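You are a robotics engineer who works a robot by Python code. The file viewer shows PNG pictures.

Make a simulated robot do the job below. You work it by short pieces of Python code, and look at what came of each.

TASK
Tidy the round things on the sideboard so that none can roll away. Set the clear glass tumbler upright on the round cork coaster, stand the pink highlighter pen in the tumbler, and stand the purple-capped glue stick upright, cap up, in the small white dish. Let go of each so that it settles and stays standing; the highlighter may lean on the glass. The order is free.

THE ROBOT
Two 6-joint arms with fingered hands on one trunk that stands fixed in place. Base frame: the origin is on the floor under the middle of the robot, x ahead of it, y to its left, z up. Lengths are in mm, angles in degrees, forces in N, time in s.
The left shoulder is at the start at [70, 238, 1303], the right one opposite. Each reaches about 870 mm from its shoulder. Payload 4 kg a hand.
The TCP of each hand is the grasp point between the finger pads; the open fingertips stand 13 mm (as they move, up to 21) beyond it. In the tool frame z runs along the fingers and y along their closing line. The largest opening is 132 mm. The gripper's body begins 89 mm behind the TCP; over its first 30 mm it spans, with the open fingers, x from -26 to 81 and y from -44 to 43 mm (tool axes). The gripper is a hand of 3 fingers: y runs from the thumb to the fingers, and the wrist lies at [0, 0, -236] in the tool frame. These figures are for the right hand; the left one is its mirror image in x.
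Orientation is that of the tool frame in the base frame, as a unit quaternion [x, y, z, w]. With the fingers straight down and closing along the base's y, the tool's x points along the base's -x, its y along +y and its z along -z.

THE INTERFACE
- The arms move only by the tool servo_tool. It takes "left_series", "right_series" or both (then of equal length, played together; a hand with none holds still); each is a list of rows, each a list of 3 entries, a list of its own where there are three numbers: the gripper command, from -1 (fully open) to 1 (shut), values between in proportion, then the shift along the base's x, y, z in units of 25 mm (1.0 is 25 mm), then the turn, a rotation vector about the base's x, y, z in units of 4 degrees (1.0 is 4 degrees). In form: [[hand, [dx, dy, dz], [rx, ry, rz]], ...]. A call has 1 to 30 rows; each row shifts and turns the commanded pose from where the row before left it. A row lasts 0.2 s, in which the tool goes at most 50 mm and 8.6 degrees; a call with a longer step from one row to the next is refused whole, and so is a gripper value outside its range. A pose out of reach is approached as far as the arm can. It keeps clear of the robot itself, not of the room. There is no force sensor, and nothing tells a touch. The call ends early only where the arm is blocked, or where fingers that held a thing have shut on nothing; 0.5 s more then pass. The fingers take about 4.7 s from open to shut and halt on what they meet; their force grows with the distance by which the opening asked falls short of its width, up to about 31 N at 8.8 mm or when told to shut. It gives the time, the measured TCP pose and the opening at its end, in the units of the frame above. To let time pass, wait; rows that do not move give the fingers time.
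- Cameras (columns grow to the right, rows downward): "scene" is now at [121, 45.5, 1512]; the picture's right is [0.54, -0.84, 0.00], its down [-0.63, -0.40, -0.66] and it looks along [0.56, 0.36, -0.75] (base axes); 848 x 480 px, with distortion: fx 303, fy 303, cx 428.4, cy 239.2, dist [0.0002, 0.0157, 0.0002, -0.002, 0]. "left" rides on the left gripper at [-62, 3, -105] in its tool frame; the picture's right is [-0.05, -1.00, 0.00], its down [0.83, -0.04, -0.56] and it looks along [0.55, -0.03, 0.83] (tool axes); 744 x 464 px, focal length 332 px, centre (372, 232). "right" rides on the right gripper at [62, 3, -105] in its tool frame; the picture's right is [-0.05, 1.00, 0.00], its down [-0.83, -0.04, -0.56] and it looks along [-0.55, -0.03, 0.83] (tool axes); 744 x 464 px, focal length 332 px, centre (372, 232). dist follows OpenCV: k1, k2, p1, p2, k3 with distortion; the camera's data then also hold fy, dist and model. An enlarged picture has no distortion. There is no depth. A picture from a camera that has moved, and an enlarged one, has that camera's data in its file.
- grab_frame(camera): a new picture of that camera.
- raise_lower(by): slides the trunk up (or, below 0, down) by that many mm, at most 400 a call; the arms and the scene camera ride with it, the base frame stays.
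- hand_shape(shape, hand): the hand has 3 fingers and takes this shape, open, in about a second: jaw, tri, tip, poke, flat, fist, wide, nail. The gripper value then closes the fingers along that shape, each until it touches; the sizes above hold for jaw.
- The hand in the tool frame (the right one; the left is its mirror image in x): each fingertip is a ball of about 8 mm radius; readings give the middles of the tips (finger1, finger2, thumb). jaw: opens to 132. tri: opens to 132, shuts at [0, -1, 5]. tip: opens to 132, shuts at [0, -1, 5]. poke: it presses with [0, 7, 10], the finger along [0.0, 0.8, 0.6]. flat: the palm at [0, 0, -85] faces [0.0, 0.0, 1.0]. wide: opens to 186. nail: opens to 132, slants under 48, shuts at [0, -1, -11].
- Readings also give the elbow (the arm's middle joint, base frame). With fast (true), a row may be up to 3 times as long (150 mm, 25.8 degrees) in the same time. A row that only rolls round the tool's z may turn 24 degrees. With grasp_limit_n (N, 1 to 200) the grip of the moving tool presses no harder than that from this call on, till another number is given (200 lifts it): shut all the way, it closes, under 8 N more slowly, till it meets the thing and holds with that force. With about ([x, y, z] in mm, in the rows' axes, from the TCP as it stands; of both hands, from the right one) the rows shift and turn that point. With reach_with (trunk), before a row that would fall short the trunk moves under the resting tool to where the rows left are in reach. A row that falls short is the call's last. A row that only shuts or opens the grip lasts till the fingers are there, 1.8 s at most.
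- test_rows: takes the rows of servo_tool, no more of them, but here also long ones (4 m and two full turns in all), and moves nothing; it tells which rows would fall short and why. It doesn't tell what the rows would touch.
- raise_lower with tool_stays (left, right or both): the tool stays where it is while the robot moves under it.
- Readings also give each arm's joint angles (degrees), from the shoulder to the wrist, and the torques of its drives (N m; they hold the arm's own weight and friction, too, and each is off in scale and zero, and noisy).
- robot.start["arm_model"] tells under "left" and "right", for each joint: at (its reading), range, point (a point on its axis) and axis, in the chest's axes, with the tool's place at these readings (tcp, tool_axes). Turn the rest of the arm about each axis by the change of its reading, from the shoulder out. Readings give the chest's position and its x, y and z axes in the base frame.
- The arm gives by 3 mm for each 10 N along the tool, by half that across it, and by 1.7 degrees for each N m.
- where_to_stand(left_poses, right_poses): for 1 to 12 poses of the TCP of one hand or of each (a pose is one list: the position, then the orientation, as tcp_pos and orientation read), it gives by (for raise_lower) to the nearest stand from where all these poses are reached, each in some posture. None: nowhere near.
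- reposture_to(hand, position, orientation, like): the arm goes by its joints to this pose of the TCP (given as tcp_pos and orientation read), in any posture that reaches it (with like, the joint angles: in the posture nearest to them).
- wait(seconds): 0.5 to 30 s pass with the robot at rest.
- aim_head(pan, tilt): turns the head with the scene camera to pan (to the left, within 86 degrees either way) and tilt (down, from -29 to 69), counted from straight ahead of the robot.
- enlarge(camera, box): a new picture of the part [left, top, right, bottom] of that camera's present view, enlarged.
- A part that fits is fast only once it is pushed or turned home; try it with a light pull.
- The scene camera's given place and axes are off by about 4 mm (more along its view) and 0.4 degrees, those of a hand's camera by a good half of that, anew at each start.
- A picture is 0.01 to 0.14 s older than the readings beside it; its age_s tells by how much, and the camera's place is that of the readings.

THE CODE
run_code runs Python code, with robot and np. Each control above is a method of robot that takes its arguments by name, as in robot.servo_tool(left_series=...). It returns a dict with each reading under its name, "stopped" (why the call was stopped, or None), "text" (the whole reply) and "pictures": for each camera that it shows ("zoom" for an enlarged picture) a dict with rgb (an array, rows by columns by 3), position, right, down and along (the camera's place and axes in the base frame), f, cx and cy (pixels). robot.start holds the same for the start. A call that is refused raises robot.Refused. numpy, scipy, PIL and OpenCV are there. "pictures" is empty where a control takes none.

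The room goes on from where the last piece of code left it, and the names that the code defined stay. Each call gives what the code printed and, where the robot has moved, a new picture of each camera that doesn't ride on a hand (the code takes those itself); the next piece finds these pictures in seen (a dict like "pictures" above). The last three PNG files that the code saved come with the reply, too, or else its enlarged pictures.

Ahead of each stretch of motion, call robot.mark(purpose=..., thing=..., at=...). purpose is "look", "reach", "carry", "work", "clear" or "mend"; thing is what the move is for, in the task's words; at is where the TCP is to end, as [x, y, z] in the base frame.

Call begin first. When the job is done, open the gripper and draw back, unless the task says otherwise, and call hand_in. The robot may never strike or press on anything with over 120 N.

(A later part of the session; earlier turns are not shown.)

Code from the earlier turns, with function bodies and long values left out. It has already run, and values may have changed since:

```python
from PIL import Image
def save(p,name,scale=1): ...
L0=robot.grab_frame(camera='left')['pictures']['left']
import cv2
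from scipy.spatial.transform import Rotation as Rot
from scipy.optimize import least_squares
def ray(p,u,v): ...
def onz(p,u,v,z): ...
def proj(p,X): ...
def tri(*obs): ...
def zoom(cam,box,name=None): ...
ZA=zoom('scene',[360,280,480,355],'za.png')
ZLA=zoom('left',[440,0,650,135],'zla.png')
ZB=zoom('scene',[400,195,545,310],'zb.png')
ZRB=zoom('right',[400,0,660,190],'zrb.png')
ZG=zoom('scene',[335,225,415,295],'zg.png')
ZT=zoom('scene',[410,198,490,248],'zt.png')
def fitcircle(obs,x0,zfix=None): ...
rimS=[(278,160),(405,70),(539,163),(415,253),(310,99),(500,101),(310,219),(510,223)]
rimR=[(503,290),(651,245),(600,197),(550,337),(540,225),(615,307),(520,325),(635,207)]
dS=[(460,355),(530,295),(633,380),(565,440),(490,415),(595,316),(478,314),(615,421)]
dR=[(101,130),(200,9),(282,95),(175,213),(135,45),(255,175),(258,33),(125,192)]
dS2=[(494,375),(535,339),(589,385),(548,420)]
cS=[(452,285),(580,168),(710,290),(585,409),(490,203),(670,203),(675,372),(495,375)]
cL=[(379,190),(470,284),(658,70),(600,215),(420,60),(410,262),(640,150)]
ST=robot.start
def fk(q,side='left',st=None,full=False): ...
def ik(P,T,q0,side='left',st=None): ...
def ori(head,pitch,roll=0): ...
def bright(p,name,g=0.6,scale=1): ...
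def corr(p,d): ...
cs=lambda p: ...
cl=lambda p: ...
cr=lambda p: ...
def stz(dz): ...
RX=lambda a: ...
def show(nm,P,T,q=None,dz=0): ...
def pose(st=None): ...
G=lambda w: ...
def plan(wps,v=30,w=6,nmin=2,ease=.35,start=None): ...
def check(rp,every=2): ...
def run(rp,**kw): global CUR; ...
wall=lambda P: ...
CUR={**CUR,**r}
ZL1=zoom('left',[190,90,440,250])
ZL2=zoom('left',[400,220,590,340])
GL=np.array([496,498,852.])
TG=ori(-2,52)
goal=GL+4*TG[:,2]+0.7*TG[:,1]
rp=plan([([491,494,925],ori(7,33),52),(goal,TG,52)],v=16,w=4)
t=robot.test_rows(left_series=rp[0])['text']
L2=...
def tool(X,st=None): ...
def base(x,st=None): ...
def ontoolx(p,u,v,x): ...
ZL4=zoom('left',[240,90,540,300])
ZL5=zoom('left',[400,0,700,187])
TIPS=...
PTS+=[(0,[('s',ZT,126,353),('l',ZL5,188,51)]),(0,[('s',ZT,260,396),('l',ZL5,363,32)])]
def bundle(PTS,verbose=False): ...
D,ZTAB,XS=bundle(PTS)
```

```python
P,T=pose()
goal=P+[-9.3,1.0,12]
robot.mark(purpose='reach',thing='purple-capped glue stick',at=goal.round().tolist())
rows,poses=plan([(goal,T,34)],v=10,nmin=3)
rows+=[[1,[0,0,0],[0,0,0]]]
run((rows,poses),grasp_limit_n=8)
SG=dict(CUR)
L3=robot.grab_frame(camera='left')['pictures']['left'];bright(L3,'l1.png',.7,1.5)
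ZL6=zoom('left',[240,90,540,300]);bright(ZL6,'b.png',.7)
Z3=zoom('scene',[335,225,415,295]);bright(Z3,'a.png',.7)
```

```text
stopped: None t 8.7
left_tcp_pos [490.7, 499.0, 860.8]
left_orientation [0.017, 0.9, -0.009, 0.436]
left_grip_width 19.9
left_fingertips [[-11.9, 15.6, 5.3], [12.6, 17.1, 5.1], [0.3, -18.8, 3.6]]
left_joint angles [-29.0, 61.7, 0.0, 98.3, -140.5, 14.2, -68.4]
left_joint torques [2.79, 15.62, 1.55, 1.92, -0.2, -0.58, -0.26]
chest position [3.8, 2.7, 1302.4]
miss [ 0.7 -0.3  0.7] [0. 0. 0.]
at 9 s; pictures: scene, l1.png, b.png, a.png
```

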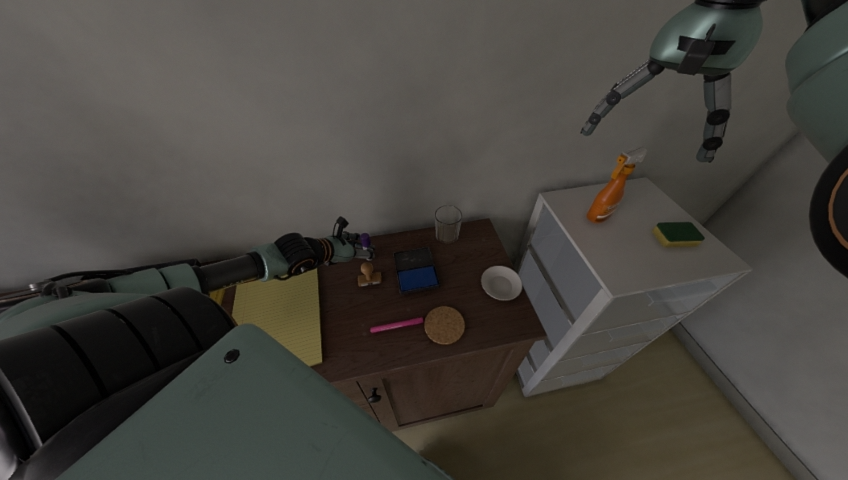

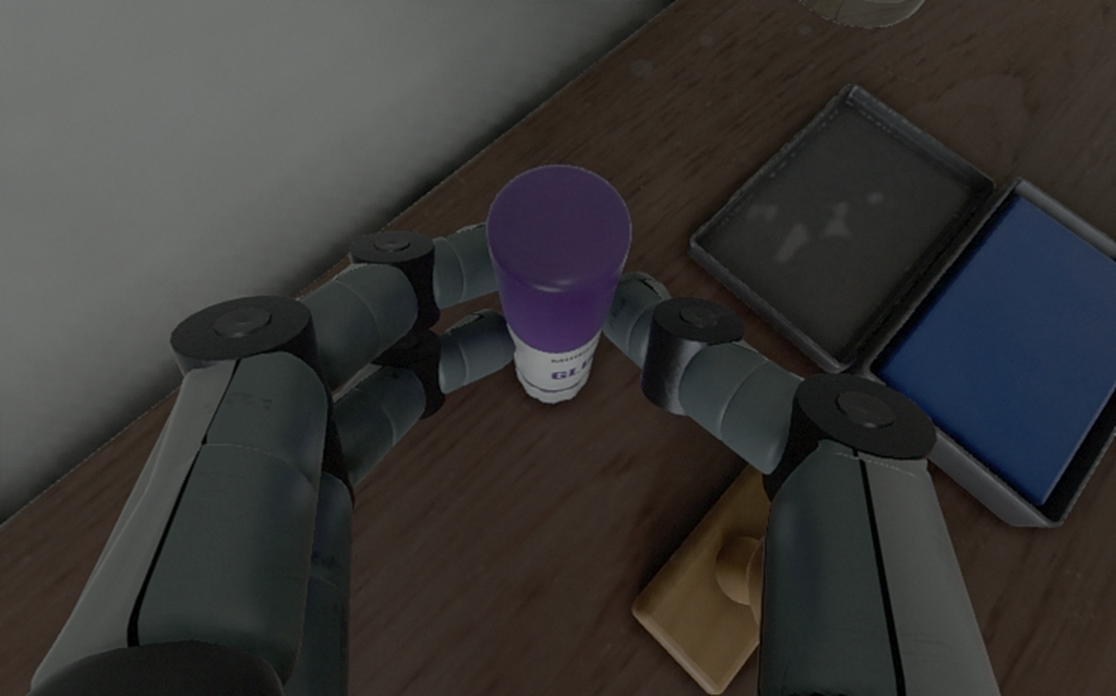

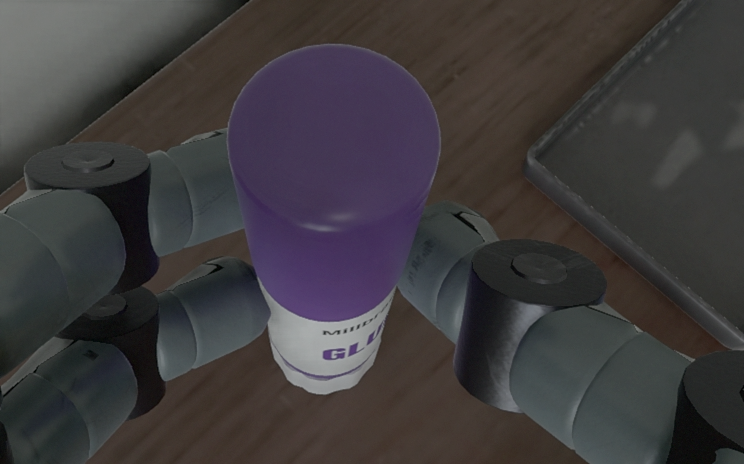

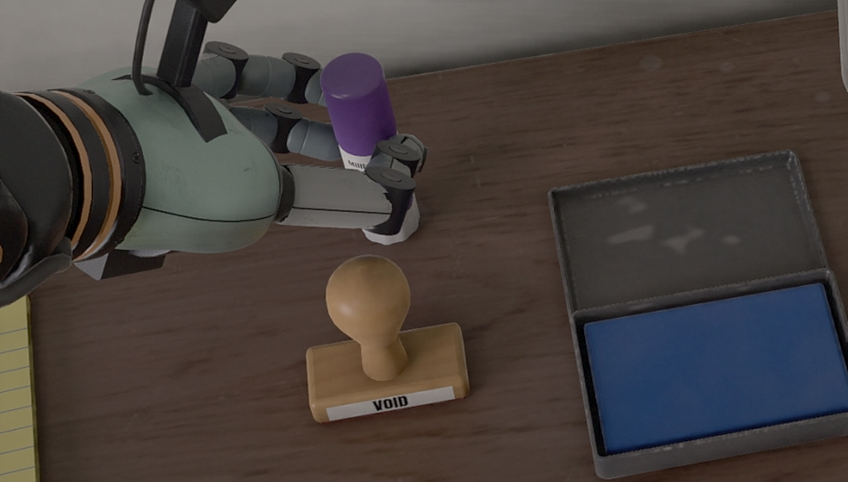

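```python
gt=tri((cl(ZL6),334,138),(cs(Z3),352,76));print(gt)
gb=fitcircle([(cl(ZL6),[(274,360),(287,381),(322,393),(355,385),(374,363)])],[502,497,795,12],ZTAB)[0];print(gb)
GT=tool(gt[0]);GB=tool(gb[:3]);print(GT,GB)
TD=ori(-33,52);DISH=np.array([609.2,132.2,805])
goal=DISH+[0,0,35]-TD@GB
rp=plan([([502,486,890],ori(-6,50),0,14),([545,400,915],ori(-15,50),0,28),(goal,TD,0,32)],w=5);check(rp,1)
```

```text
(array([493.1, 500. , 892.9]), [0.8, 0.8])
[492.7 498.3 800.   13.1]
[-26.6   1.  -18.1] [46.4 -0.5 39.3]
0 [491.  498.9 863.1] [ -29   63    0   99 -141   14  -68] dq 1 err 0.0
1 [492.4 497.8 869.7] [ -30   65    0   99 -140   15  -66] dq 2 err 0.0
2 [496.2 493.5 879.9] [ -30   67    0  101 -138   15  -66] dq 3 err 0.0
3 [502.  485.9 890.1] [ -29   69    0  102 -133   16  -70] dq 4 err 0.0
4 [511.5 470.9 899.3] [ -26   67    0  103 -128   19  -78] dq 7 err 0.0
5 [524.6 446.4 907.9] [ -21   62    0  104 -125   26  -85] dq 8 err 0.0
6 [537.9 418.  913.7] [ -16   56    0  105 -125   33  -91] dq 7 err 0.0
7 [548.1 391.1 915. ] [ -11   50    0  106 -127   39  -96] dq 6 err 0.0
8 [557.1 364.4 915. ] [  -8   44    0  106 -129   44 -100] dq 6 err 0.0
9 [565.7 336.9 914.7] [  -5   38    0  106 -131   49 -104] dq 6 err 0.0
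10 [573.9 308.4 914.2] [  -2   32    0  106 -134   53 -107] dq 6 err 0.0
11 [581.6 279.  913.3] [   0   26    0  105 -137   56 -111] dq 6 err 0.0
12 [588.7 248.6 911.9] [   2   20    0  105 -140   59 -114] dq 6 err 0.0
13 [595.2 217.1 909.7] [   4   14    0  104 -143   61 -118] dq 6 err 0.0
14 [600.8 184.6 906.8] [   5    8    0  102 -147   62 -121] dq 6 err 0.0
15 [604.8 156.7 903.7] [   6    3    0  101 -149   63 -124] dq 5 err 0.0
16 [606.9 139.6 901.5] [   7    0    0  100 -151   63 -126] dq 3 err 0.0
17 [607.5 133.9 900.8] [   7   -1    0   99 -152   63 -126] dq 1 err 0.0
18 rows; max step 33.157653066945855 2.6349448926180123
every row is in reach
left fingertips at the last pose, as now bent (base frame): [[624.0, 141.0, 907.0], [613.0, 150.0, 888.0], [599.0, 116.0, 898.0]]
at 9 s; pictures: scene
```

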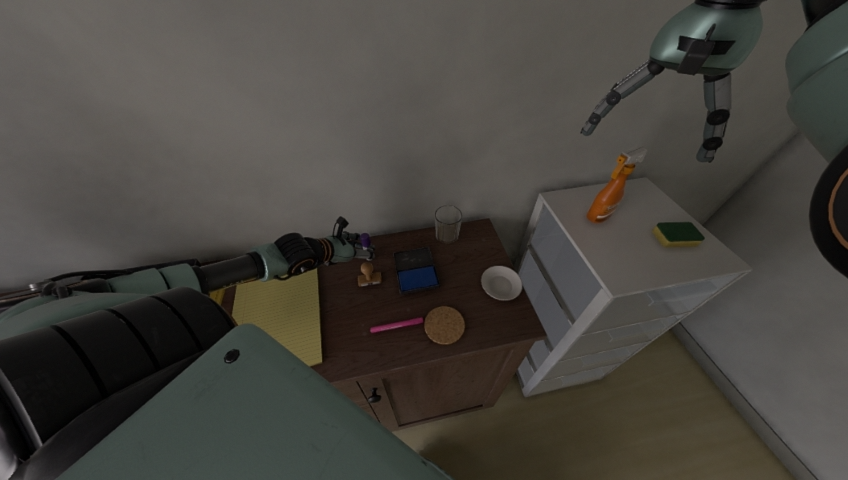

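```python
robot.mark(purpose='carry',thing='purple-capped glue stick',at=[608,134,865])
run(rp)
L4=robot.grab_frame(camera='left')['pictures']['left']
ZL7=zoom('left',[240,90,540,300]);bright(ZL7,'b.png',.7)
ZL8=zoom('left',[200,120,560,350]);bright(ZL8,'c.png',.7)
Z4=zoom('scene',[455,235,565,310]);bright(Z4,'a.png',.7)
```

```text
stopped: None t 13.3
left_tcp_pos [603.9, 132.0, 899.7]
left_orientation [0.256, 0.862, -0.125, 0.419]
left_grip_width 19.8
left_fingertips [[-11.9, 15.6, 5.3], [12.6, 17.1, 5.1], [0.3, -18.8, 3.6]]
left_joint angles [6.1, -0.6, 0.0, 100.0, -151.5, 62.4, -126.3]
left_joint torques [9.21, 0.04, 1.96, 4.66, 0.59, -0.56, -0.24]
chest position [3.6, -0.6, 1304.1]
miss [-3.6 -1.9 -1.1] [ 0.   0.1 -0.1]
at 13 s; pictures: scene, b.png, c.png, a.png
```

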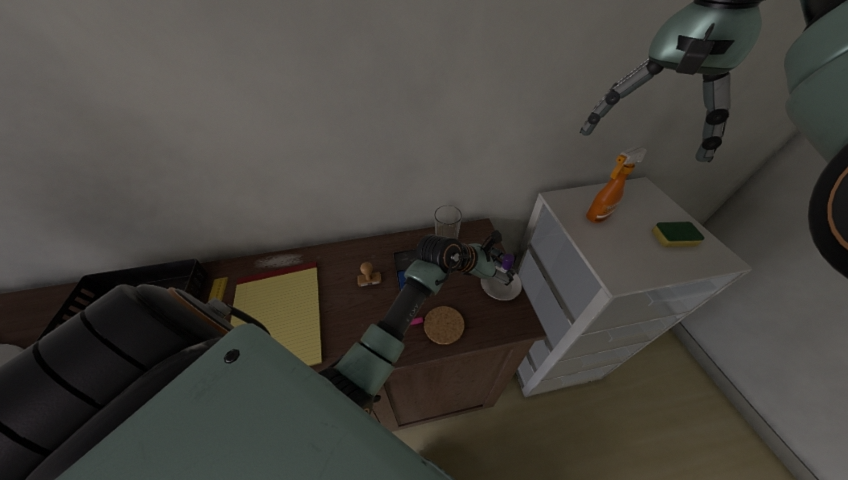

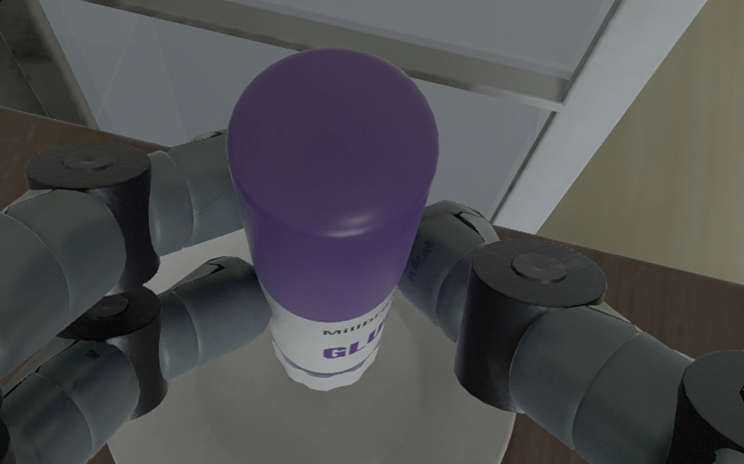

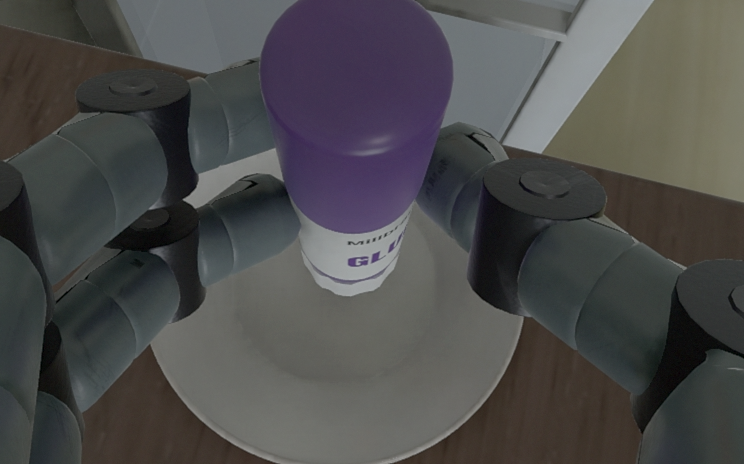

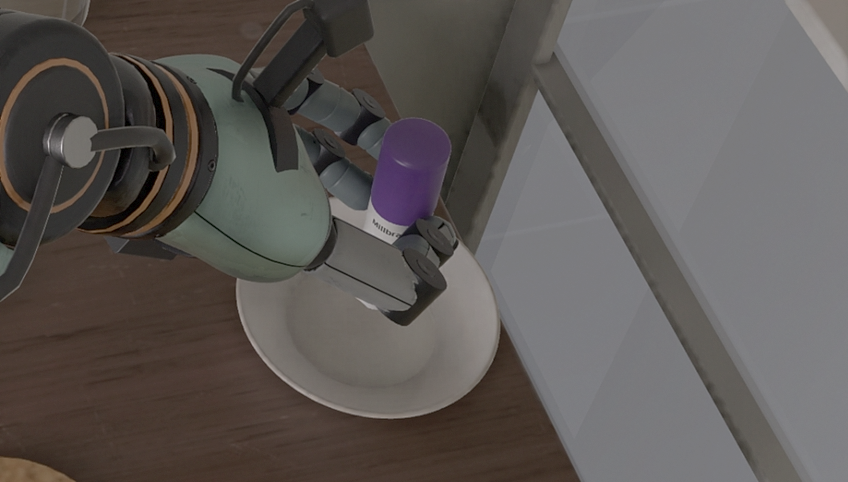

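```python
dL=[(152,350),(180,398),(230,441),(270,460),(385,460),(440,442),(490,397),(516,350),(522,322),(215,168),(270,150)]
d4=[(236,292),(250,338),(290,385),(340,411),(390,418),(440,409),(480,380),(500,325),(488,280)]
x,e=fitcircle([(cl(ZL8),dL),(cs(Z4),d4)],[609,132,823,55]);print(x,e)
print(fitcircle([(cl(ZL8),dL)],[609,132,823,55],823)[0],fitcircle([(cs(Z4),d4)],[609,132,823,55],823)[0],fitcircle([(cs(ZB),dS)],[609,132,823,55],823)[0])
for z in (803,806,809):
    print(z,fitcircle([(cs(Z4),[(287,315),(298,350),(330,378),(370,387),(410,377),(436,345)])],[609,132,823,30],z)[0],fitcircle([(cs(ZB),dS2)],[609,132,823,30],z)[0],fitcircle([(cl(ZL8),[(232,295),(250,345),(290,374),(330,382),(385,368),(425,325),(435,280)])],[609,132,823,30],z)[0])
gt=tri((cl(ZL7),333,142),(cs(Z4),417,142));print(gt,tool(gt[0]),base(GT),base(GB))
a=ZB['rgb'][285:450,450:645].astype(float);a=np.clip((a-60)*3,0,255);save({'rgb':a},'a.png',4)
a=ZRB['rgb'][0:220,90:295].astype(float);a=np.clip((a-45)*4,0,255);save({'rgb':a},'b.png',3)
```

```text
[604.9 131.5 824.9  52.9] [ 4.5  3.5  2.1  1.4 -1.4 -0.7 -1.1 -1.3 -1.9 -2.7 -8.9 -0.8 -2.1 -1.6
 -0.6  0.   1.3  2.3  3.7  4. ]
[602.5 135.7 823.   50.9] [608.8 130.2 823.   54.3] [609.4 130.8 823.   55.1]
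803 [612.4 131.  803.   31.7] [612.1 131.1 803.   31. ] [609.7 133.2 803.   32.3]
806 [610.4 130.6 806.   31.5] [610.1 130.7 806.   30.9] [609.1 133.5 806.   31.8]
809 [608.3 130.3 809.   31.4] [608.  130.4 809.   30.8] [608.5 133.9 809.   31.4]
(array([608.1, 131.5, 931.3]), [1.1, 1.1]) [-27.2   1.8 -16.5] [606.3 131.7 931.8] [605.4 130.3 838.9]
at 13 s; pictures: a.png, b.png
```

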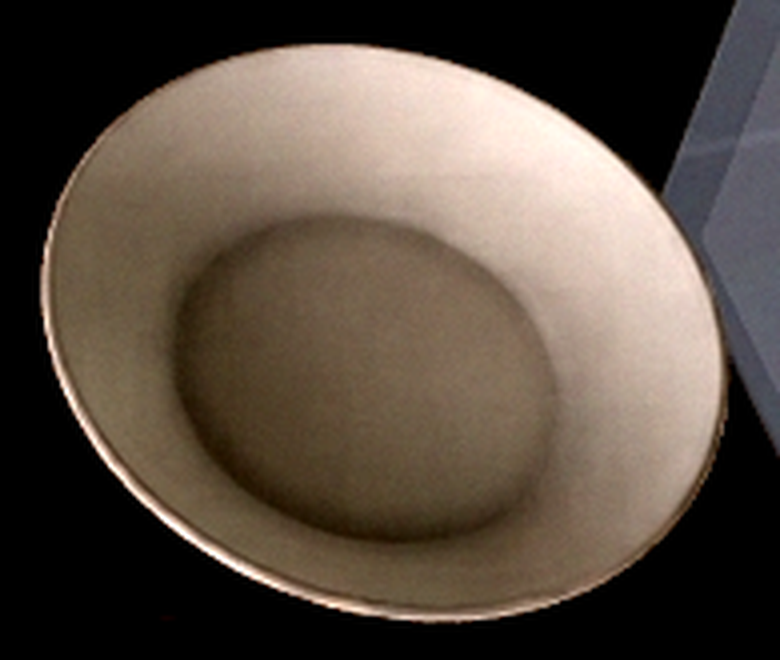

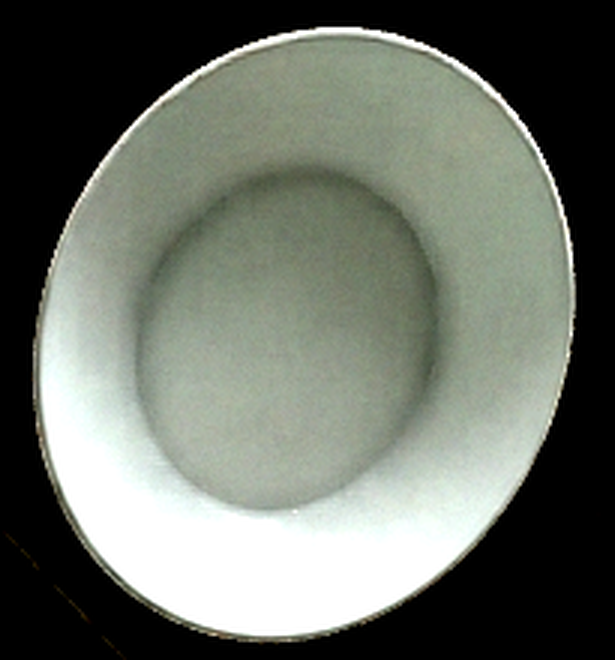

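```python
print(fitcircle([(cl(ZL8),dL[:9])],[609,132,823,55],823))
def circ(c,r,n=72):
    a=np.linspace(0,2*np.pi,n);return np.c_[c[0]+r*np.cos(a),c[1]+r*np.sin(a),np.full(n,c[2])]
def overlay(p,name,sets,scale=1.5,g=.7):
    a=(255*(np.asarray(p['rgb'])/255.)**g).astype(np.uint8);a=cv2.resize(a,None,fx=scale,fy=scale,interpolation=cv2.INTER_CUBIC)
    cols=[(255,0,0),(0,255,0),(0,255,255),(255,255,0),(255,0,255)]
    for i,X in enumerate(sets):
        for u,v in proj(p,X)*scale: cv2.circle(a,(int(round(u)),int(round(v))),1 if len(X)>8 else 3,cols[i%5],-1)
    Image.fromarray(a).save(name)
ZL9=zoom('left',[200,140,560,370])
overlay(cl(ZL9),'a.png',[circ([609,132,823],54.7),circ([609,132,807.5],31.3)])
```

```text
(array([609. , 132.8, 823. ,  55.9]), array([ 0. ,  0.1, -0. ,  0.1, -0.8,  0.5,  0.5,  0.2, -0.5,  0. ]))
at 13 s; pictures: a.png
```

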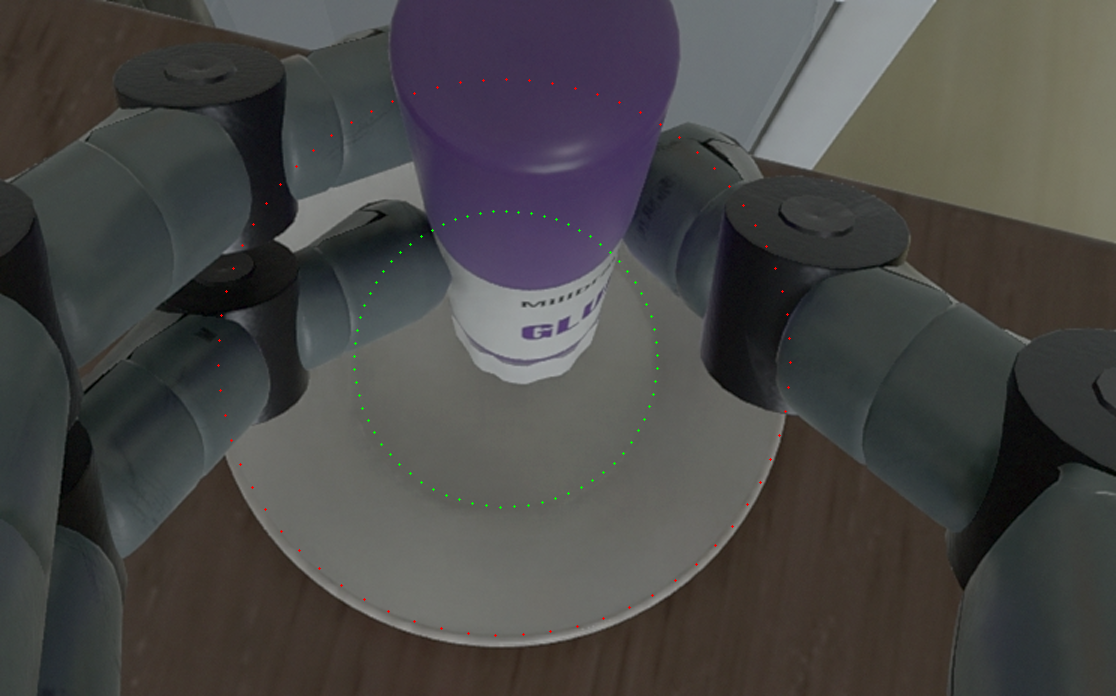

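```python
def align(a,b):
    a=a/np.linalg.norm(a);b=np.asarray(b,float)/np.linalg.norm(b);c=np.cross(a,b);s=np.linalg.norm(c)
    return Rot.from_rotvec(c/max(s,1e-12)*np.arctan2(s,a@b)).as_matrix()
P,T=pose()
top=base(GT)+0.35*ZL7['down'];bot=base(GB)+.6*ZL7['right']-.6*ZL7['down']
GT2,GB2=tool(top),tool(bot)
Tn=align(top-bot,[0,0,1])@T
goal=np.array([609,132.3,807])-Tn@GB2;print(goal)
robot.mark(purpose='carry',thing='purple-capped glue stick',at=goal.round().tolist())
rp=plan([(goal+[0,0,7],Tn,0,10),(goal,Tn,0,3)])
run(rp)
ZL10=zoom('left',[240,90,540,300]);bright(ZL10,'b.png',.7)
Z5=zoom('scene',[465,250,545,305]);bright(Z5,'a.png',.7)
```

```text
[607.  133.3 867.6]
stopped: None t 15.2
left_tcp_pos [609.1, 135.8, 867.6]
left_orientation [0.26, 0.862, -0.115, 0.42]
left_grip_width 19.2
left_fingertips [[-11.9, 15.6, 5.3], [11.2, 17.1, 6.3], [0.3, -18.8, 3.6]]
left_joint angles [6.1, -0.8, 0.0, 94.5, -151.1, 57.4, -130.0]
left_joint torques [8.15, -0.42, 1.57, 4.85, 0.21, -0.18, -0.14]
chest position [3.1, -0.6, 1304.1]
miss [2.1 2.5 0. ] [-0.3 -0.2  0.1]
at 15 s; pictures: scene, b.png, a.png
```

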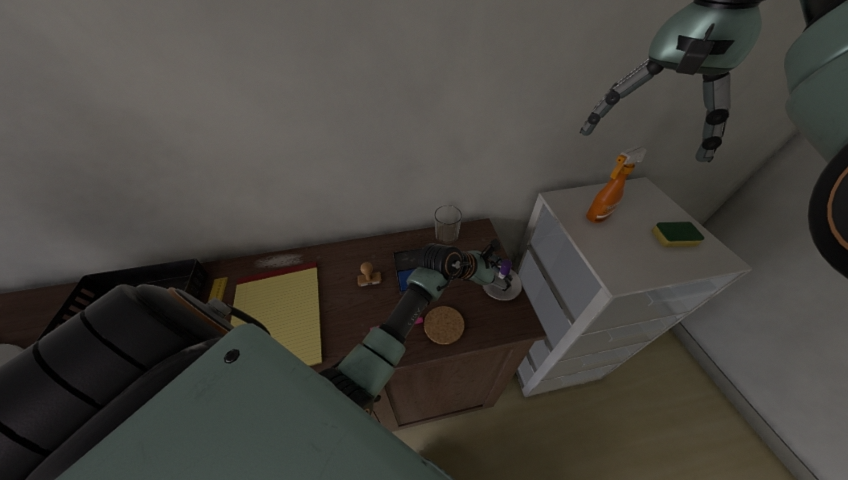

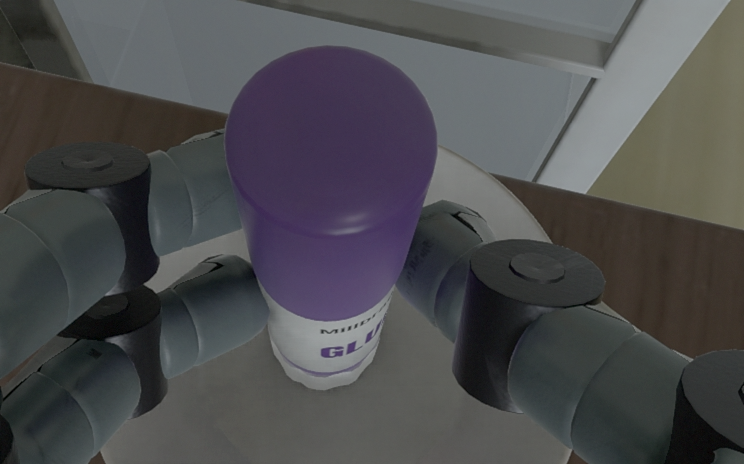

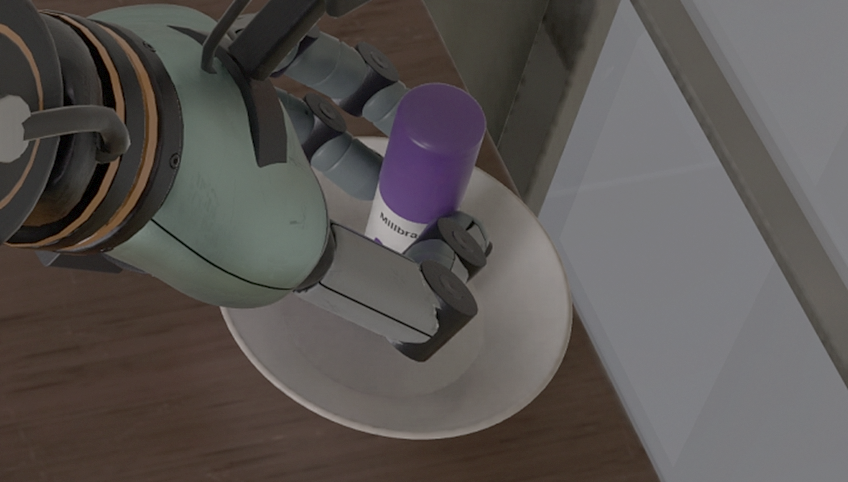

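```python
CMD=[pose()[0]-[-0.6,0.7,-0.6],Tn]
_run=run
def run(rp,**kw):
    global CMD
    r=_run(rp,**kw)
    if r['stopped']: CMD=list(pose())
    elif isinstance(rp,tuple): CMD=list(rp[1][-1])
    return r
_plan=plan
def plan(wps,**kw):
    kw.setdefault('start',tuple(CMD));return _plan(wps,**kw)
Z3v=[0,0,0]
robot.mark(purpose='clear',thing='purple-capped glue stick',at=(CMD[0]-55*Tn[:,2]).round().tolist())
run([[G(46),Z3v,Z3v]])
ZL11=zoom('left',[240,90,540,300]);bright(ZL11,'b.png',.7)
TP=RX(-5)@ori(-45.2,0);PEN=np.array([396.0,265.6,807.5])
pre=PEN+[0,0,42]-TP@[0,-.7,5]
rp=plan([(CMD[0]-55*Tn[:,2],Tn,46,18),(pre+[60,-37,35],RX(-5)@ori(-43,14),36,30),(pre,TP,36,22)],w=6);check(rp,1)
```

```text
stopped: None t 16.4
left_tcp_pos [610.0, 134.6, 866.8]
left_orientation [0.26, 0.862, -0.116, 0.42]
left_grip_width 46.0
left_fingertips [[-11.7, 31.3, 4.5], [12.1, 31.4, 5.1], [-0.1, -32.7, 4.4]]
left_joint angles [6.2, -0.8, 0.0, 94.4, -151.1, 57.3, -130.0]
left_joint torques [8.28, -0.17, 1.25, 4.82, 0.43, -0.51, -0.27]
chest position [3.5, -0.6, 1304.1]
0 [608.1 136.1 870.8] [   6   -1    0   95 -151   58 -129] dq 1 err 0.0
1 [603.3 139.2 878.6] [   5    0    0   98 -151   60 -128] dq 2 err 0.0
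2 [594.2 144.8 890.6] [   4    1    0  101 -151   62 -127] dq 4 err 0.0
3 [582.  152.5 900.5] [   2    3    0  105 -150   63 -125] dq 4 err 0.0
4 [568.1 161.1 902.5] [   0    5    0  108 -149   64 -124] dq 3 err 0.0
5 [551.3 171.5 901.8] [  -1    8    0  111 -148   68 -123] dq 4 err 0.0
6 [532.2 183.2 900.3] [  -1   10    0  113 -147   75 -121] dq 7 err 0.0
7 [511.8 195.7 898.2] [   1   12    0  114 -147   84 -120] dq 9 err 0.0
8 [491.1 208.3 895.5] [   2   13    0  115 -148   93 -120] dq 9 err 0.0
9 [471.2 220.5 892.3] [   4   14    0  115 -149  101 -120] dq 8 err 0.0
10 [453.1 231.6 888.6] [   4   14    0  115 -151  106 -121] dq 5 err 0.0
11 [436.1 242.1 882. ] [   3   14    0  116 -153  110 -122] dq 3 err 0.0
12 [419.8 252.1 872.1] [   2   14    0  116 -155  112 -124] dq 2 err 0.0
13 [406.7 260.2 862.5] [   0   14    0  116 -158  113 -125] dq 2 err 0.0
14 [399.  265.  856.4] [  -1   14    0  116 -159  113 -126] dq 2 err 0.0
15 [396.5 266.5 854.4] [  -1   14    0  116 -160  113 -127] dq 1 err 0.0
16 rows; max step 24.391935121430606 7.789116250398699
every row is in reach
left fingertips at the last pose, as now bent (base frame): [[427.0, 279.0, 848.0], [410.0, 296.0, 847.0], [374.0, 243.0, 852.0]]
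at 16 s; pictures: scene, b.png
```

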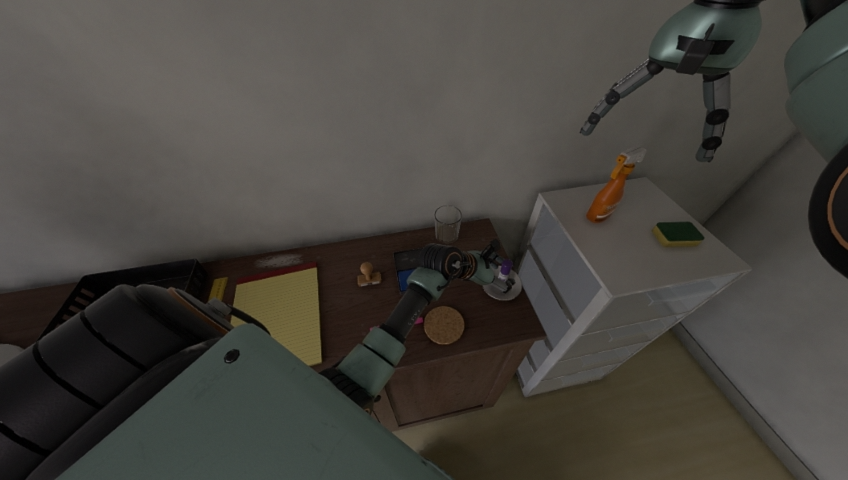

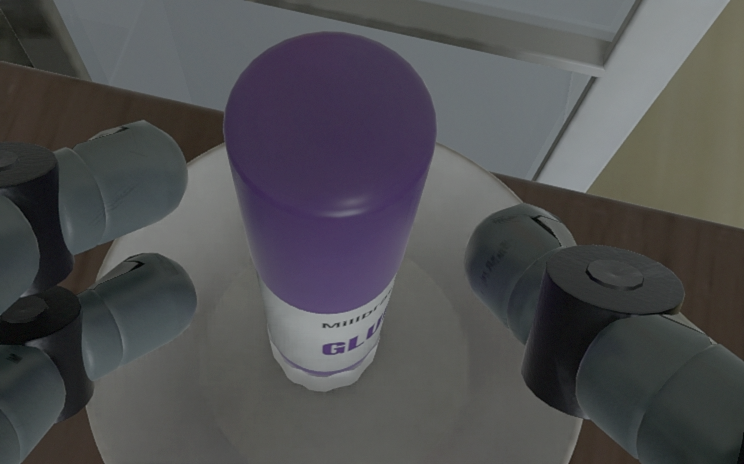

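```python
robot.mark(purpose='reach',thing='pink highlighter pen',at=[396,266,815])
run(rp)
L5=robot.grab_frame(camera='left')['pictures']['left']
overlay(cl(L5),'a.png',[base(CUR['left_fingertips']),XS[[0,1,2,3,4]]])
ZL12=zoom('left',[220,130,520,317]);bright(ZL12,'b.png',.7)
ZL13=zoom('left',[220,0,520,187]);bright(ZL13,'c.png',.7)
```

```text
stopped: None t 20.1
left_tcp_pos [397.8, 265.4, 854.2]
left_orientation [0.383, 0.923, -0.042, 0.018]
left_grip_width 35.6
left_fingertips [[-11.9, 26.8, 5.2], [12.2, 26.5, 5.7], [-0.3, -27.1, 4.3]]
left_joint angles [-1.3, 13.4, 0.0, 115.6, -159.8, 112.6, -126.7]
left_joint torques [5.62, 3.49, 1.57, 4.34, -0.09, 0.02, -0.26]
chest position [3.2, -0.2, 1304.1]
miss [ 1.3 -1.1 -0.2] [-0.2 -0.   0.1]
at 20 s; pictures: scene, a.png, b.png, c.png
```

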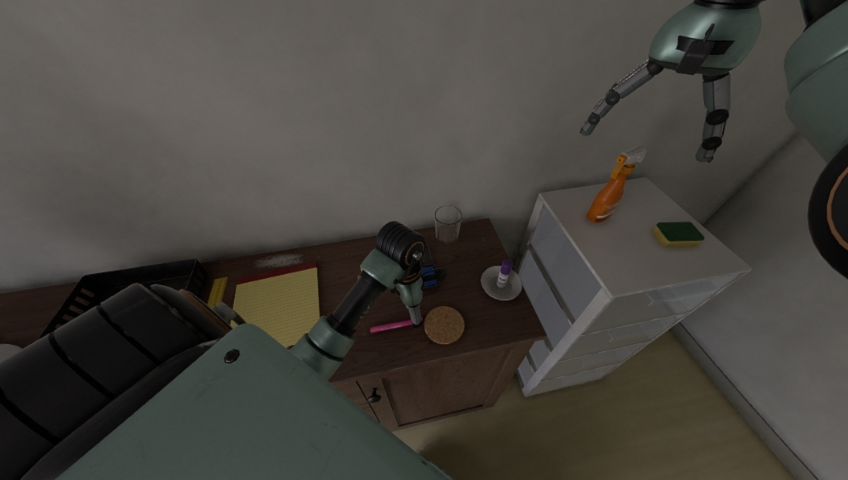

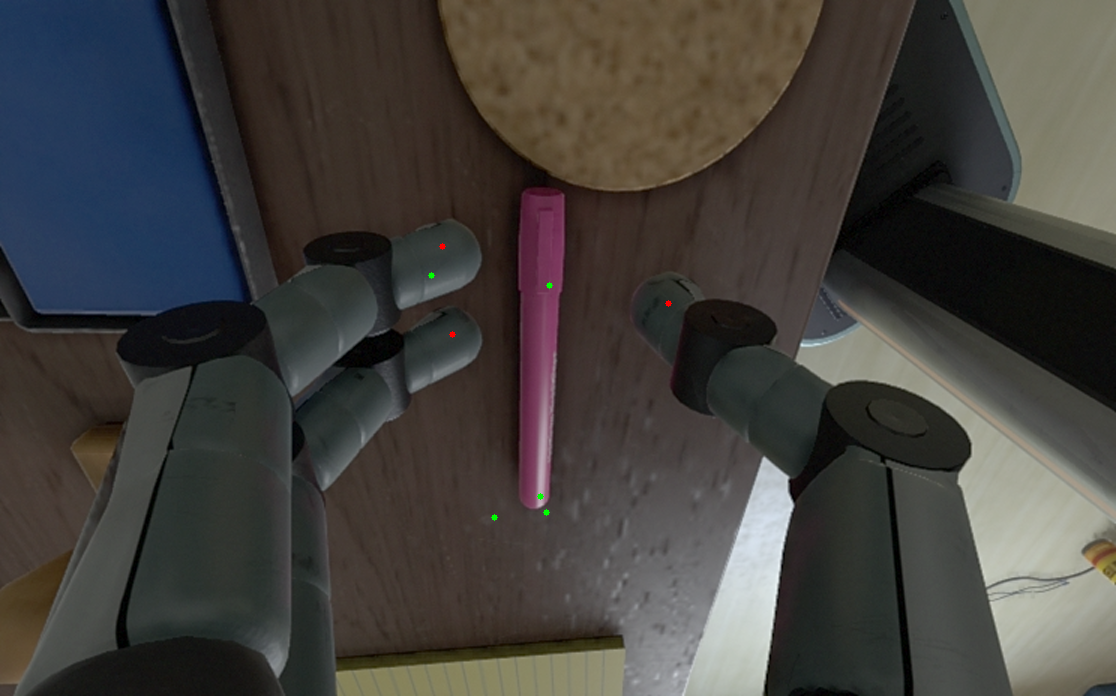

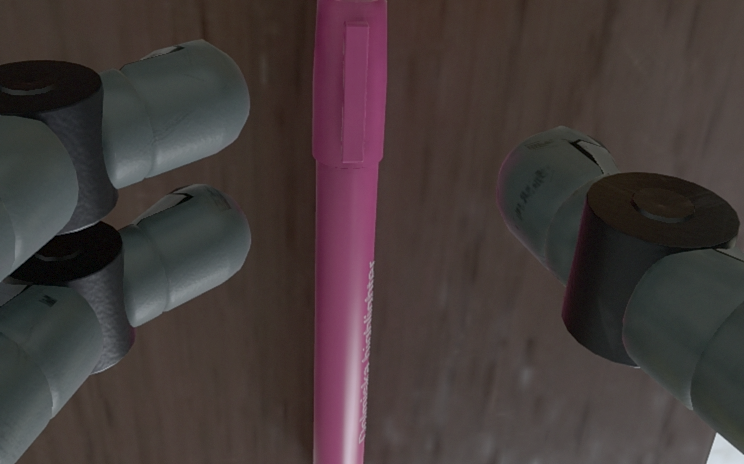

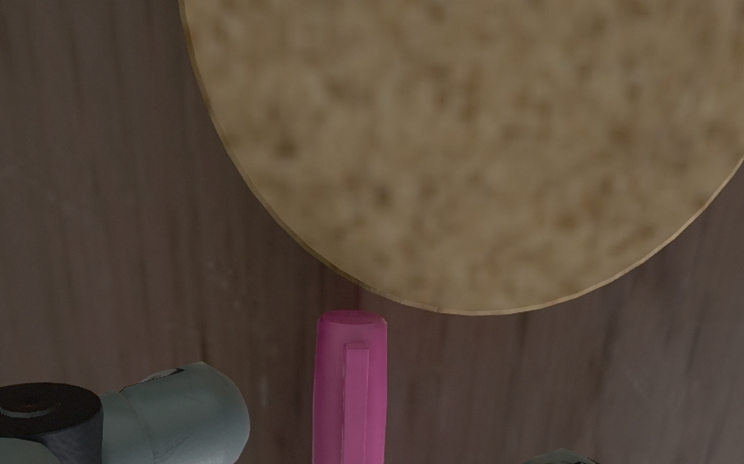

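```python
PTS+=[(None,[('s',ZA,369,259),('l',ZL2,518,240),('l',ZLA,305,256),('l',ZL12,353,161)]),(7.3,[('s',ZA,442,255),('l',ZLA,364,197),('l',ZL13,351,317)])]
PTS[4][1].append(('l',ZL12,348,155));PTS[3][1].append(('l',L5,534/1.5,497/1.5))
D,ZTAB,XS=bundle(PTS);print({k:np.round(v,2).tolist() for k,v in D.items()});print(XS[[3,4,16,17]])
zc=ZTAB+7.2
a,b,c=onz(cl(ZL13),351,317,zc),onz(cl(ZL12),348,155,zc),onz(cl(L5),534/1.5,497/1.5,zc);print(a,b,c,np.linalg.norm(a-c),np.linalg.norm(a-b),np.degrees(np.arctan2(*(a-c)[1::-1])))
print('cap d',np.linalg.norm(onz(cl(ZL12),312,150,zc)-onz(cl(ZL12),384,150,zc)),np.linalg.norm(onz(cl(ZL13),316,330,zc)-onz(cl(ZL13),387,330,zc)),'body d',np.linalg.norm(onz(cl(ZL12),315,200,zc)-onz(cl(ZL12),377,200,zc)))
print(tool([a,b,c]))
cL2=[(183,10),(205,105),(250,187),(320,256),(400,298),(480,312),(560,299),(650,256),(738,165)]
print(fitcircle([(cl(ZL13),cL2),(cs(ZA),cS),(cl(ZLA),cL)],[430,200,805,50]))
print(fitcircle([(cl(ZL13),cL2)],[430,200,805,50],805))
```

```text
table 801.124453728812 +- 1.1726086077782827 chi2 40.76246233519451
l [443. 235. 961.] [0.65, -0.05, -0.08, -0.01, 0.07, 0.02]
l [ 455.  484. 1304.] [-0.0, 0.18, 0.19, -0.05, -0.05, 0.02]
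l [456. 503. 961.] [-0.22, -0.53, 0.14, 0.0, -0.06, -0.01]
l [ 517.  491. 1146.] [-0.05, -0.28, -0.13, 0.05, 0.03, -0.04]
r [ 561.   12. 1385.] [0.08, -0.14, -0.09, 0.09, 0.03, -0.0]
s [ 121.   46. 1512.] [-0.12, 0.03, 0.09, -0.0, -0.06, -0.05]
{'s': [-2.11, 0.55, 6.06, -0.01, -0.35, -0.29], 'l': [1.5, 1.68, 2.41, -0.24, -0.1, -0.06], 'r': [0.68, -1.14, -2.34, 0.26, 0.09, -0.01]}
[[319.4 344.8 807.9]
 [388.  276.1 808.3]
 [389.3 274.2 816.9]
 [410.  254.5 808.3]]
[410.8 255.2 808.3] [388.4 277.  808.3] [320.5 344.9 808.3] 127.31118768126423 31.223936177355046 -44.8284692779794
cap d 14.274395896422925 12.87218052401878 body d 12.708282298238613
[[-13.4   4.9  46.6]
 [ 17.8   4.5  44.6]
 [113.7   4.1  38.3]]
(array([431.3, 203.1, 805.5,  49.9]), array([-0. ,  0.7,  0.7,  0.3,  0.3,  0.5,  0.3,  0.6,  0.1, -0.1, -0.6,
       -0.1,  0.4, -1.3, -0.1, -0.3,  0.2, -1.3, -0.3,  0.8, -0.3,  0.7,
       -0.9, -0.5]))
(array([431.1, 203.3, 805. ,  50.2]), array([-0.3,  0.4,  0.3, -0.2, -0.2,  0. , -0.1,  0.3, -0.1,  0. ]))
at 20 s; pictures: none, as the robot has not moved
```

```python
PEN=np.array([398.0,267.2,807.7])
for a in (4.0,4.5,5):
    TP=RX(-a)@ori(-44.9,0)
    goal=PEN-TP@[0,-.6,5];goal[2]=814.6
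    rp=plan([(goal+[0,0,8],TP,27,12),(goal,TP,27,4)])
    t=robot.test_rows(left_series=rp[0])['text'];print(a,t)
    q,e=ik(goal-(pose()[0]-fk(CUR['left_joint angles'],st=CUR)[0]),TP,CUR['left_joint angles'],st=CUR);print(q,e)
    if 'short' not in t and q[4]>-163.7: break
run(rp)
ZL14=zoom('left',[240,90,540,277]);bright(ZL14,'b.png',.7)
Z6=zoom('scene',[380,295,460,345]);bright(Z6,'a.png',.7)
print(base(CUR['left_fingertips']))
```

```text
4.0 every row is in reach
left fingertips at the last pose, as now bent (base frame): [[425.0, 277.0, 809.0], [408.0, 294.0, 808.0], [379.0, 248.0, 812.0]]
[  -2.8   11.3    0.   110.1 -164.   106.5 -129.7] 0.08063020048754564
4.5 every row is in reach
left fingertips at the last pose, as now bent (base frame): [[425.0, 277.0, 809.0], [408.0, 294.0, 807.0], [379.0, 248.0, 812.0]]
[  -2.9   11.7    0.   110.  -163.   106.3 -129.4] 3.093094132949366e-13
stopped: None t 21.8
left_tcp_pos [398.3, 269.2, 815.8]
left_orientation [0.384, 0.922, -0.035, 0.018]
left_grip_width 26.3
left_fingertips [[-12.1, 21.5, 6.0], [12.3, 21.9, 4.4], [0.1, -23.0, 4.4]]
left_joint angles [-2.6, 11.6, 0.0, 110.1, -163.3, 106.3, -129.7]
left_joint torques [5.01, 2.07, 1.64, 3.9, 0.25, -0.03, -0.31]
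chest position [2.4, 0.2, 1304.2]
miss [-0.1  1.2  1.2] [ 0.  -0.4 -0.3]
[[422.1 275.3 809.5]
 [405.2 292.9 809.6]
 [381.9 252.8 812.6]]
at 22 s; pictures: scene, b.png, a.png
```

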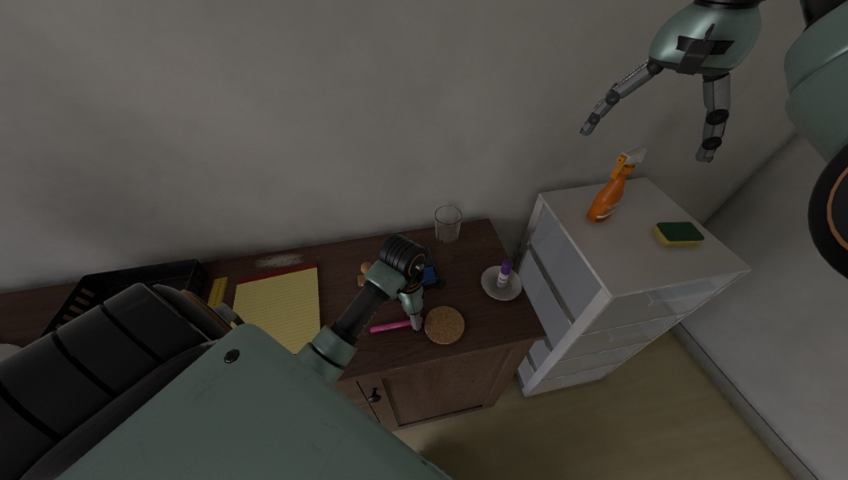

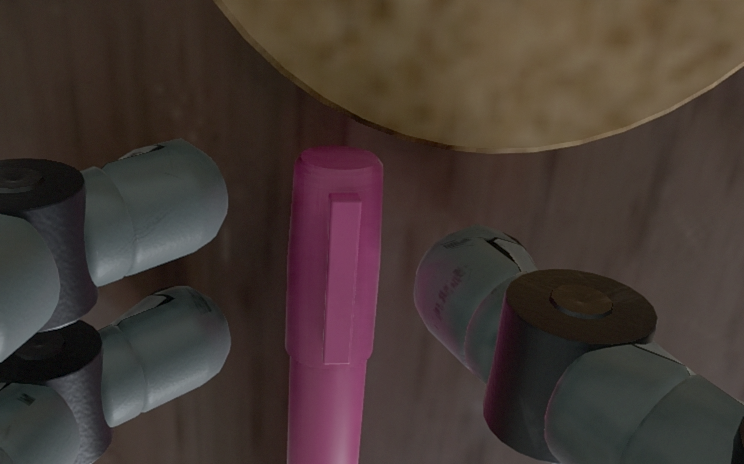

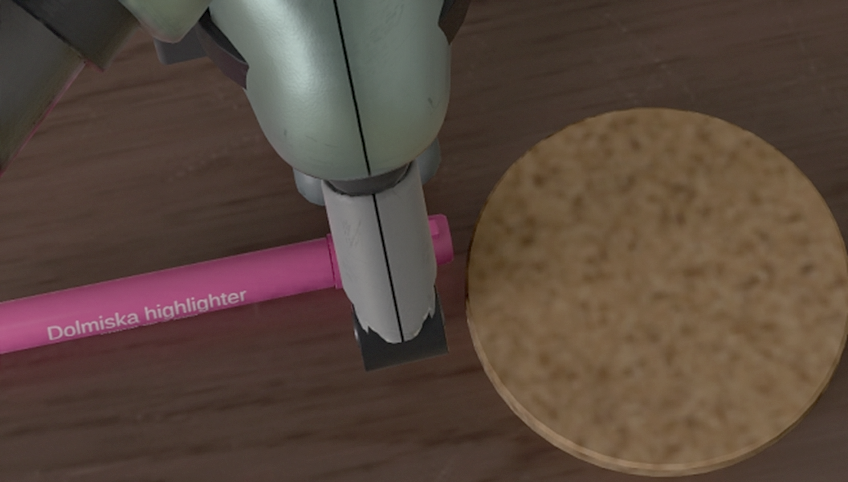

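```python
zc=807.8
a,b=onz(cl(ZL14),338,160,zc),onz(cl(ZL14),329,350,zc);print(a,b,tool([a,b]))
print(fitcircle([(cl(ZL14),[(225,3),(270,62),(340,112),(420,140),(500,149),(580,140),(660,113),(738,66)])],[430,200,805,50],805))
goal=CMD[0]-0.8*TP[:,1]+[0,0,-1.2]
rows,poses=plan([(goal,TP,0)],nmin=1);rows+=[[1,Z3v,Z3v]]
run((rows,poses),grasp_limit_n=7)
SP=dict(CUR)
ZL15=zoom('left',[240,90,540,277]);bright(ZL15,'b.png',.7)
L6=robot.grab_frame(camera='left')['pictures']['left'];bright(L6,'a.png',.7,1.5)
print(base(CUR['left_fingertips']))
```

```text
[409.8 255.4 807.8] [387.5 277.4 807.8] [[-17.4  -1.1   9.1]
 [ 13.9  -1.6   7.3]]
(array([430. , 203.9, 805. ,  49.4]), array([-0.4,  0.4,  0.3, -0.1, -0.2, -0.1,  0.1,  0.1,  0. ]))
stopped: None t 22.7
left_tcp_pos [400.8, 268.6, 815.9]
left_orientation [0.385, 0.922, -0.03, 0.018]
left_grip_width 8.5
left_fingertips [[-12.2, 12.5, 6.4], [11.4, 16.2, 4.9], [-0.1, -14.9, 5.1]]
left_joint angles [-2.6, 11.4, 0.0, 110.1, -163.9, 106.1, -130.0]
left_joint torques [2.79, 0.85, 1.24, 2.69, 0.63, 0.47, -0.22]
chest position [2.4, 0.2, 1304.2]
miss [2.9 1.1 2.5] [ 0.5 -0.6 -0.4]
[[418.3 268.3 809.7]
 [404.4 287.7 809.7]
 [390.3 257.7 811.4]]
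at 23 s; pictures: scene, b.png, a.png
```

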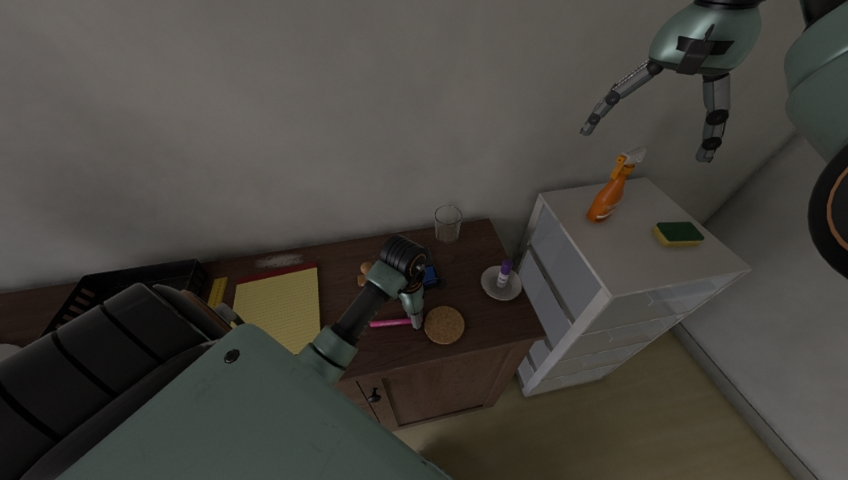

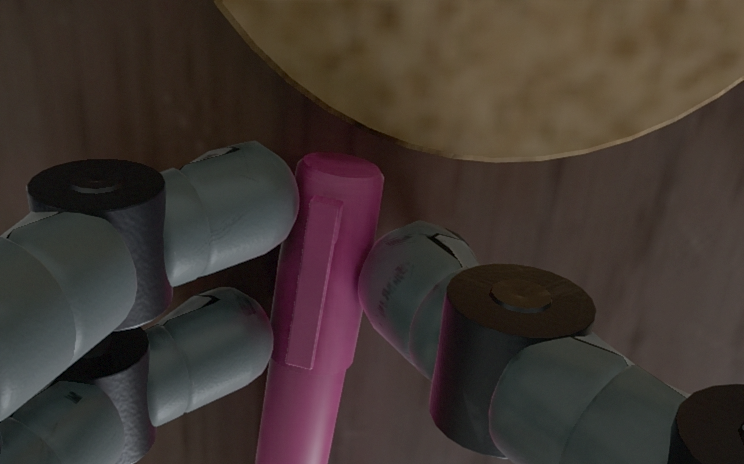

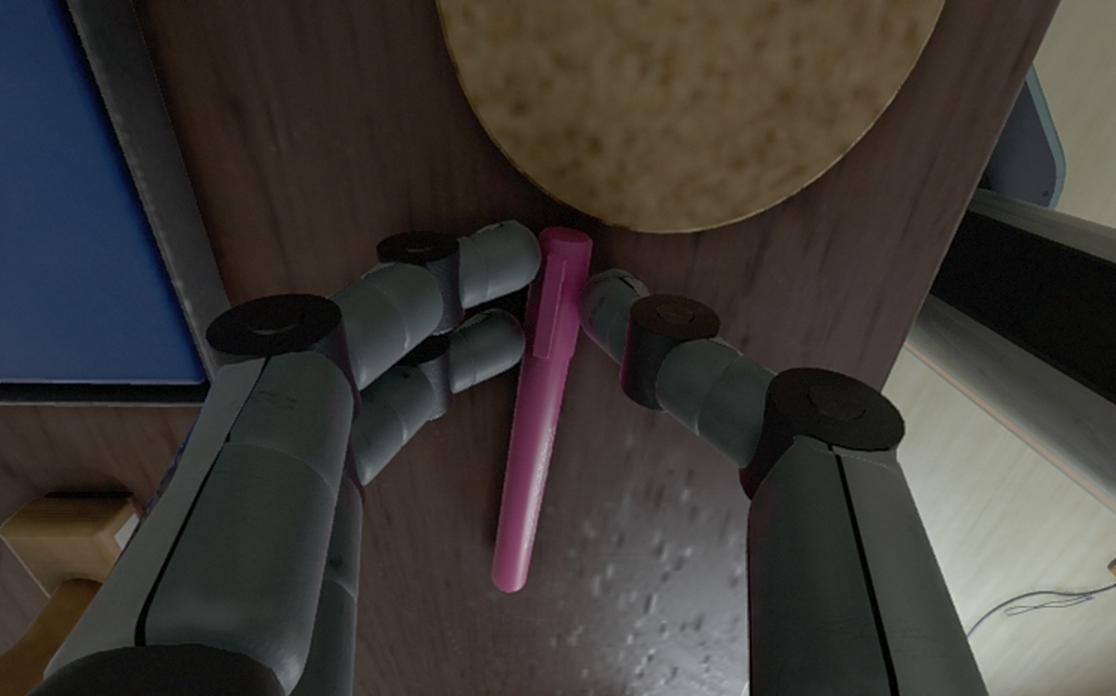

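```python
robot.mark(purpose='carry',thing='pink highlighter pen',at=[712,325,918])
rp=plan([(CMD[0]+[0,0,8],TP,0,4),(CMD[0]+[0,0,26],TP,0,8)])
run(rp)
ZL16=zoom('left',[240,90,540,277]);bright(ZL16,'b.png',.7)
L7=robot.grab_frame(camera='left')['pictures']['left'];bright(L7,'a.png',.7,1.5)
Z7=zoom('scene',[355,295,445,350]);bright(Z7,'c.png',.7)
```

```text
stopped: None t 24.9
left_tcp_pos [397.2, 266.3, 840.0]
left_orientation [0.383, 0.923, -0.037, 0.017]
left_grip_width 7.4
left_fingertips [[-11.6, 10.1, 6.2], [12.9, 15.1, 4.6], [-0.1, -12.7, 4.2]]
left_joint angles [-2.1, 12.3, 0.0, 113.8, -162.0, 110.3, -128.1]
left_joint torques [6.12, 4.04, 1.61, 4.29, 0.14, -0.01, -0.21]
chest position [2.9, 0.2, 1304.1]
miss [-0.7 -1.2  0.6] [-0.2 -0.2 -0.2]
at 25 s; pictures: scene, b.png, a.png, c.png
```

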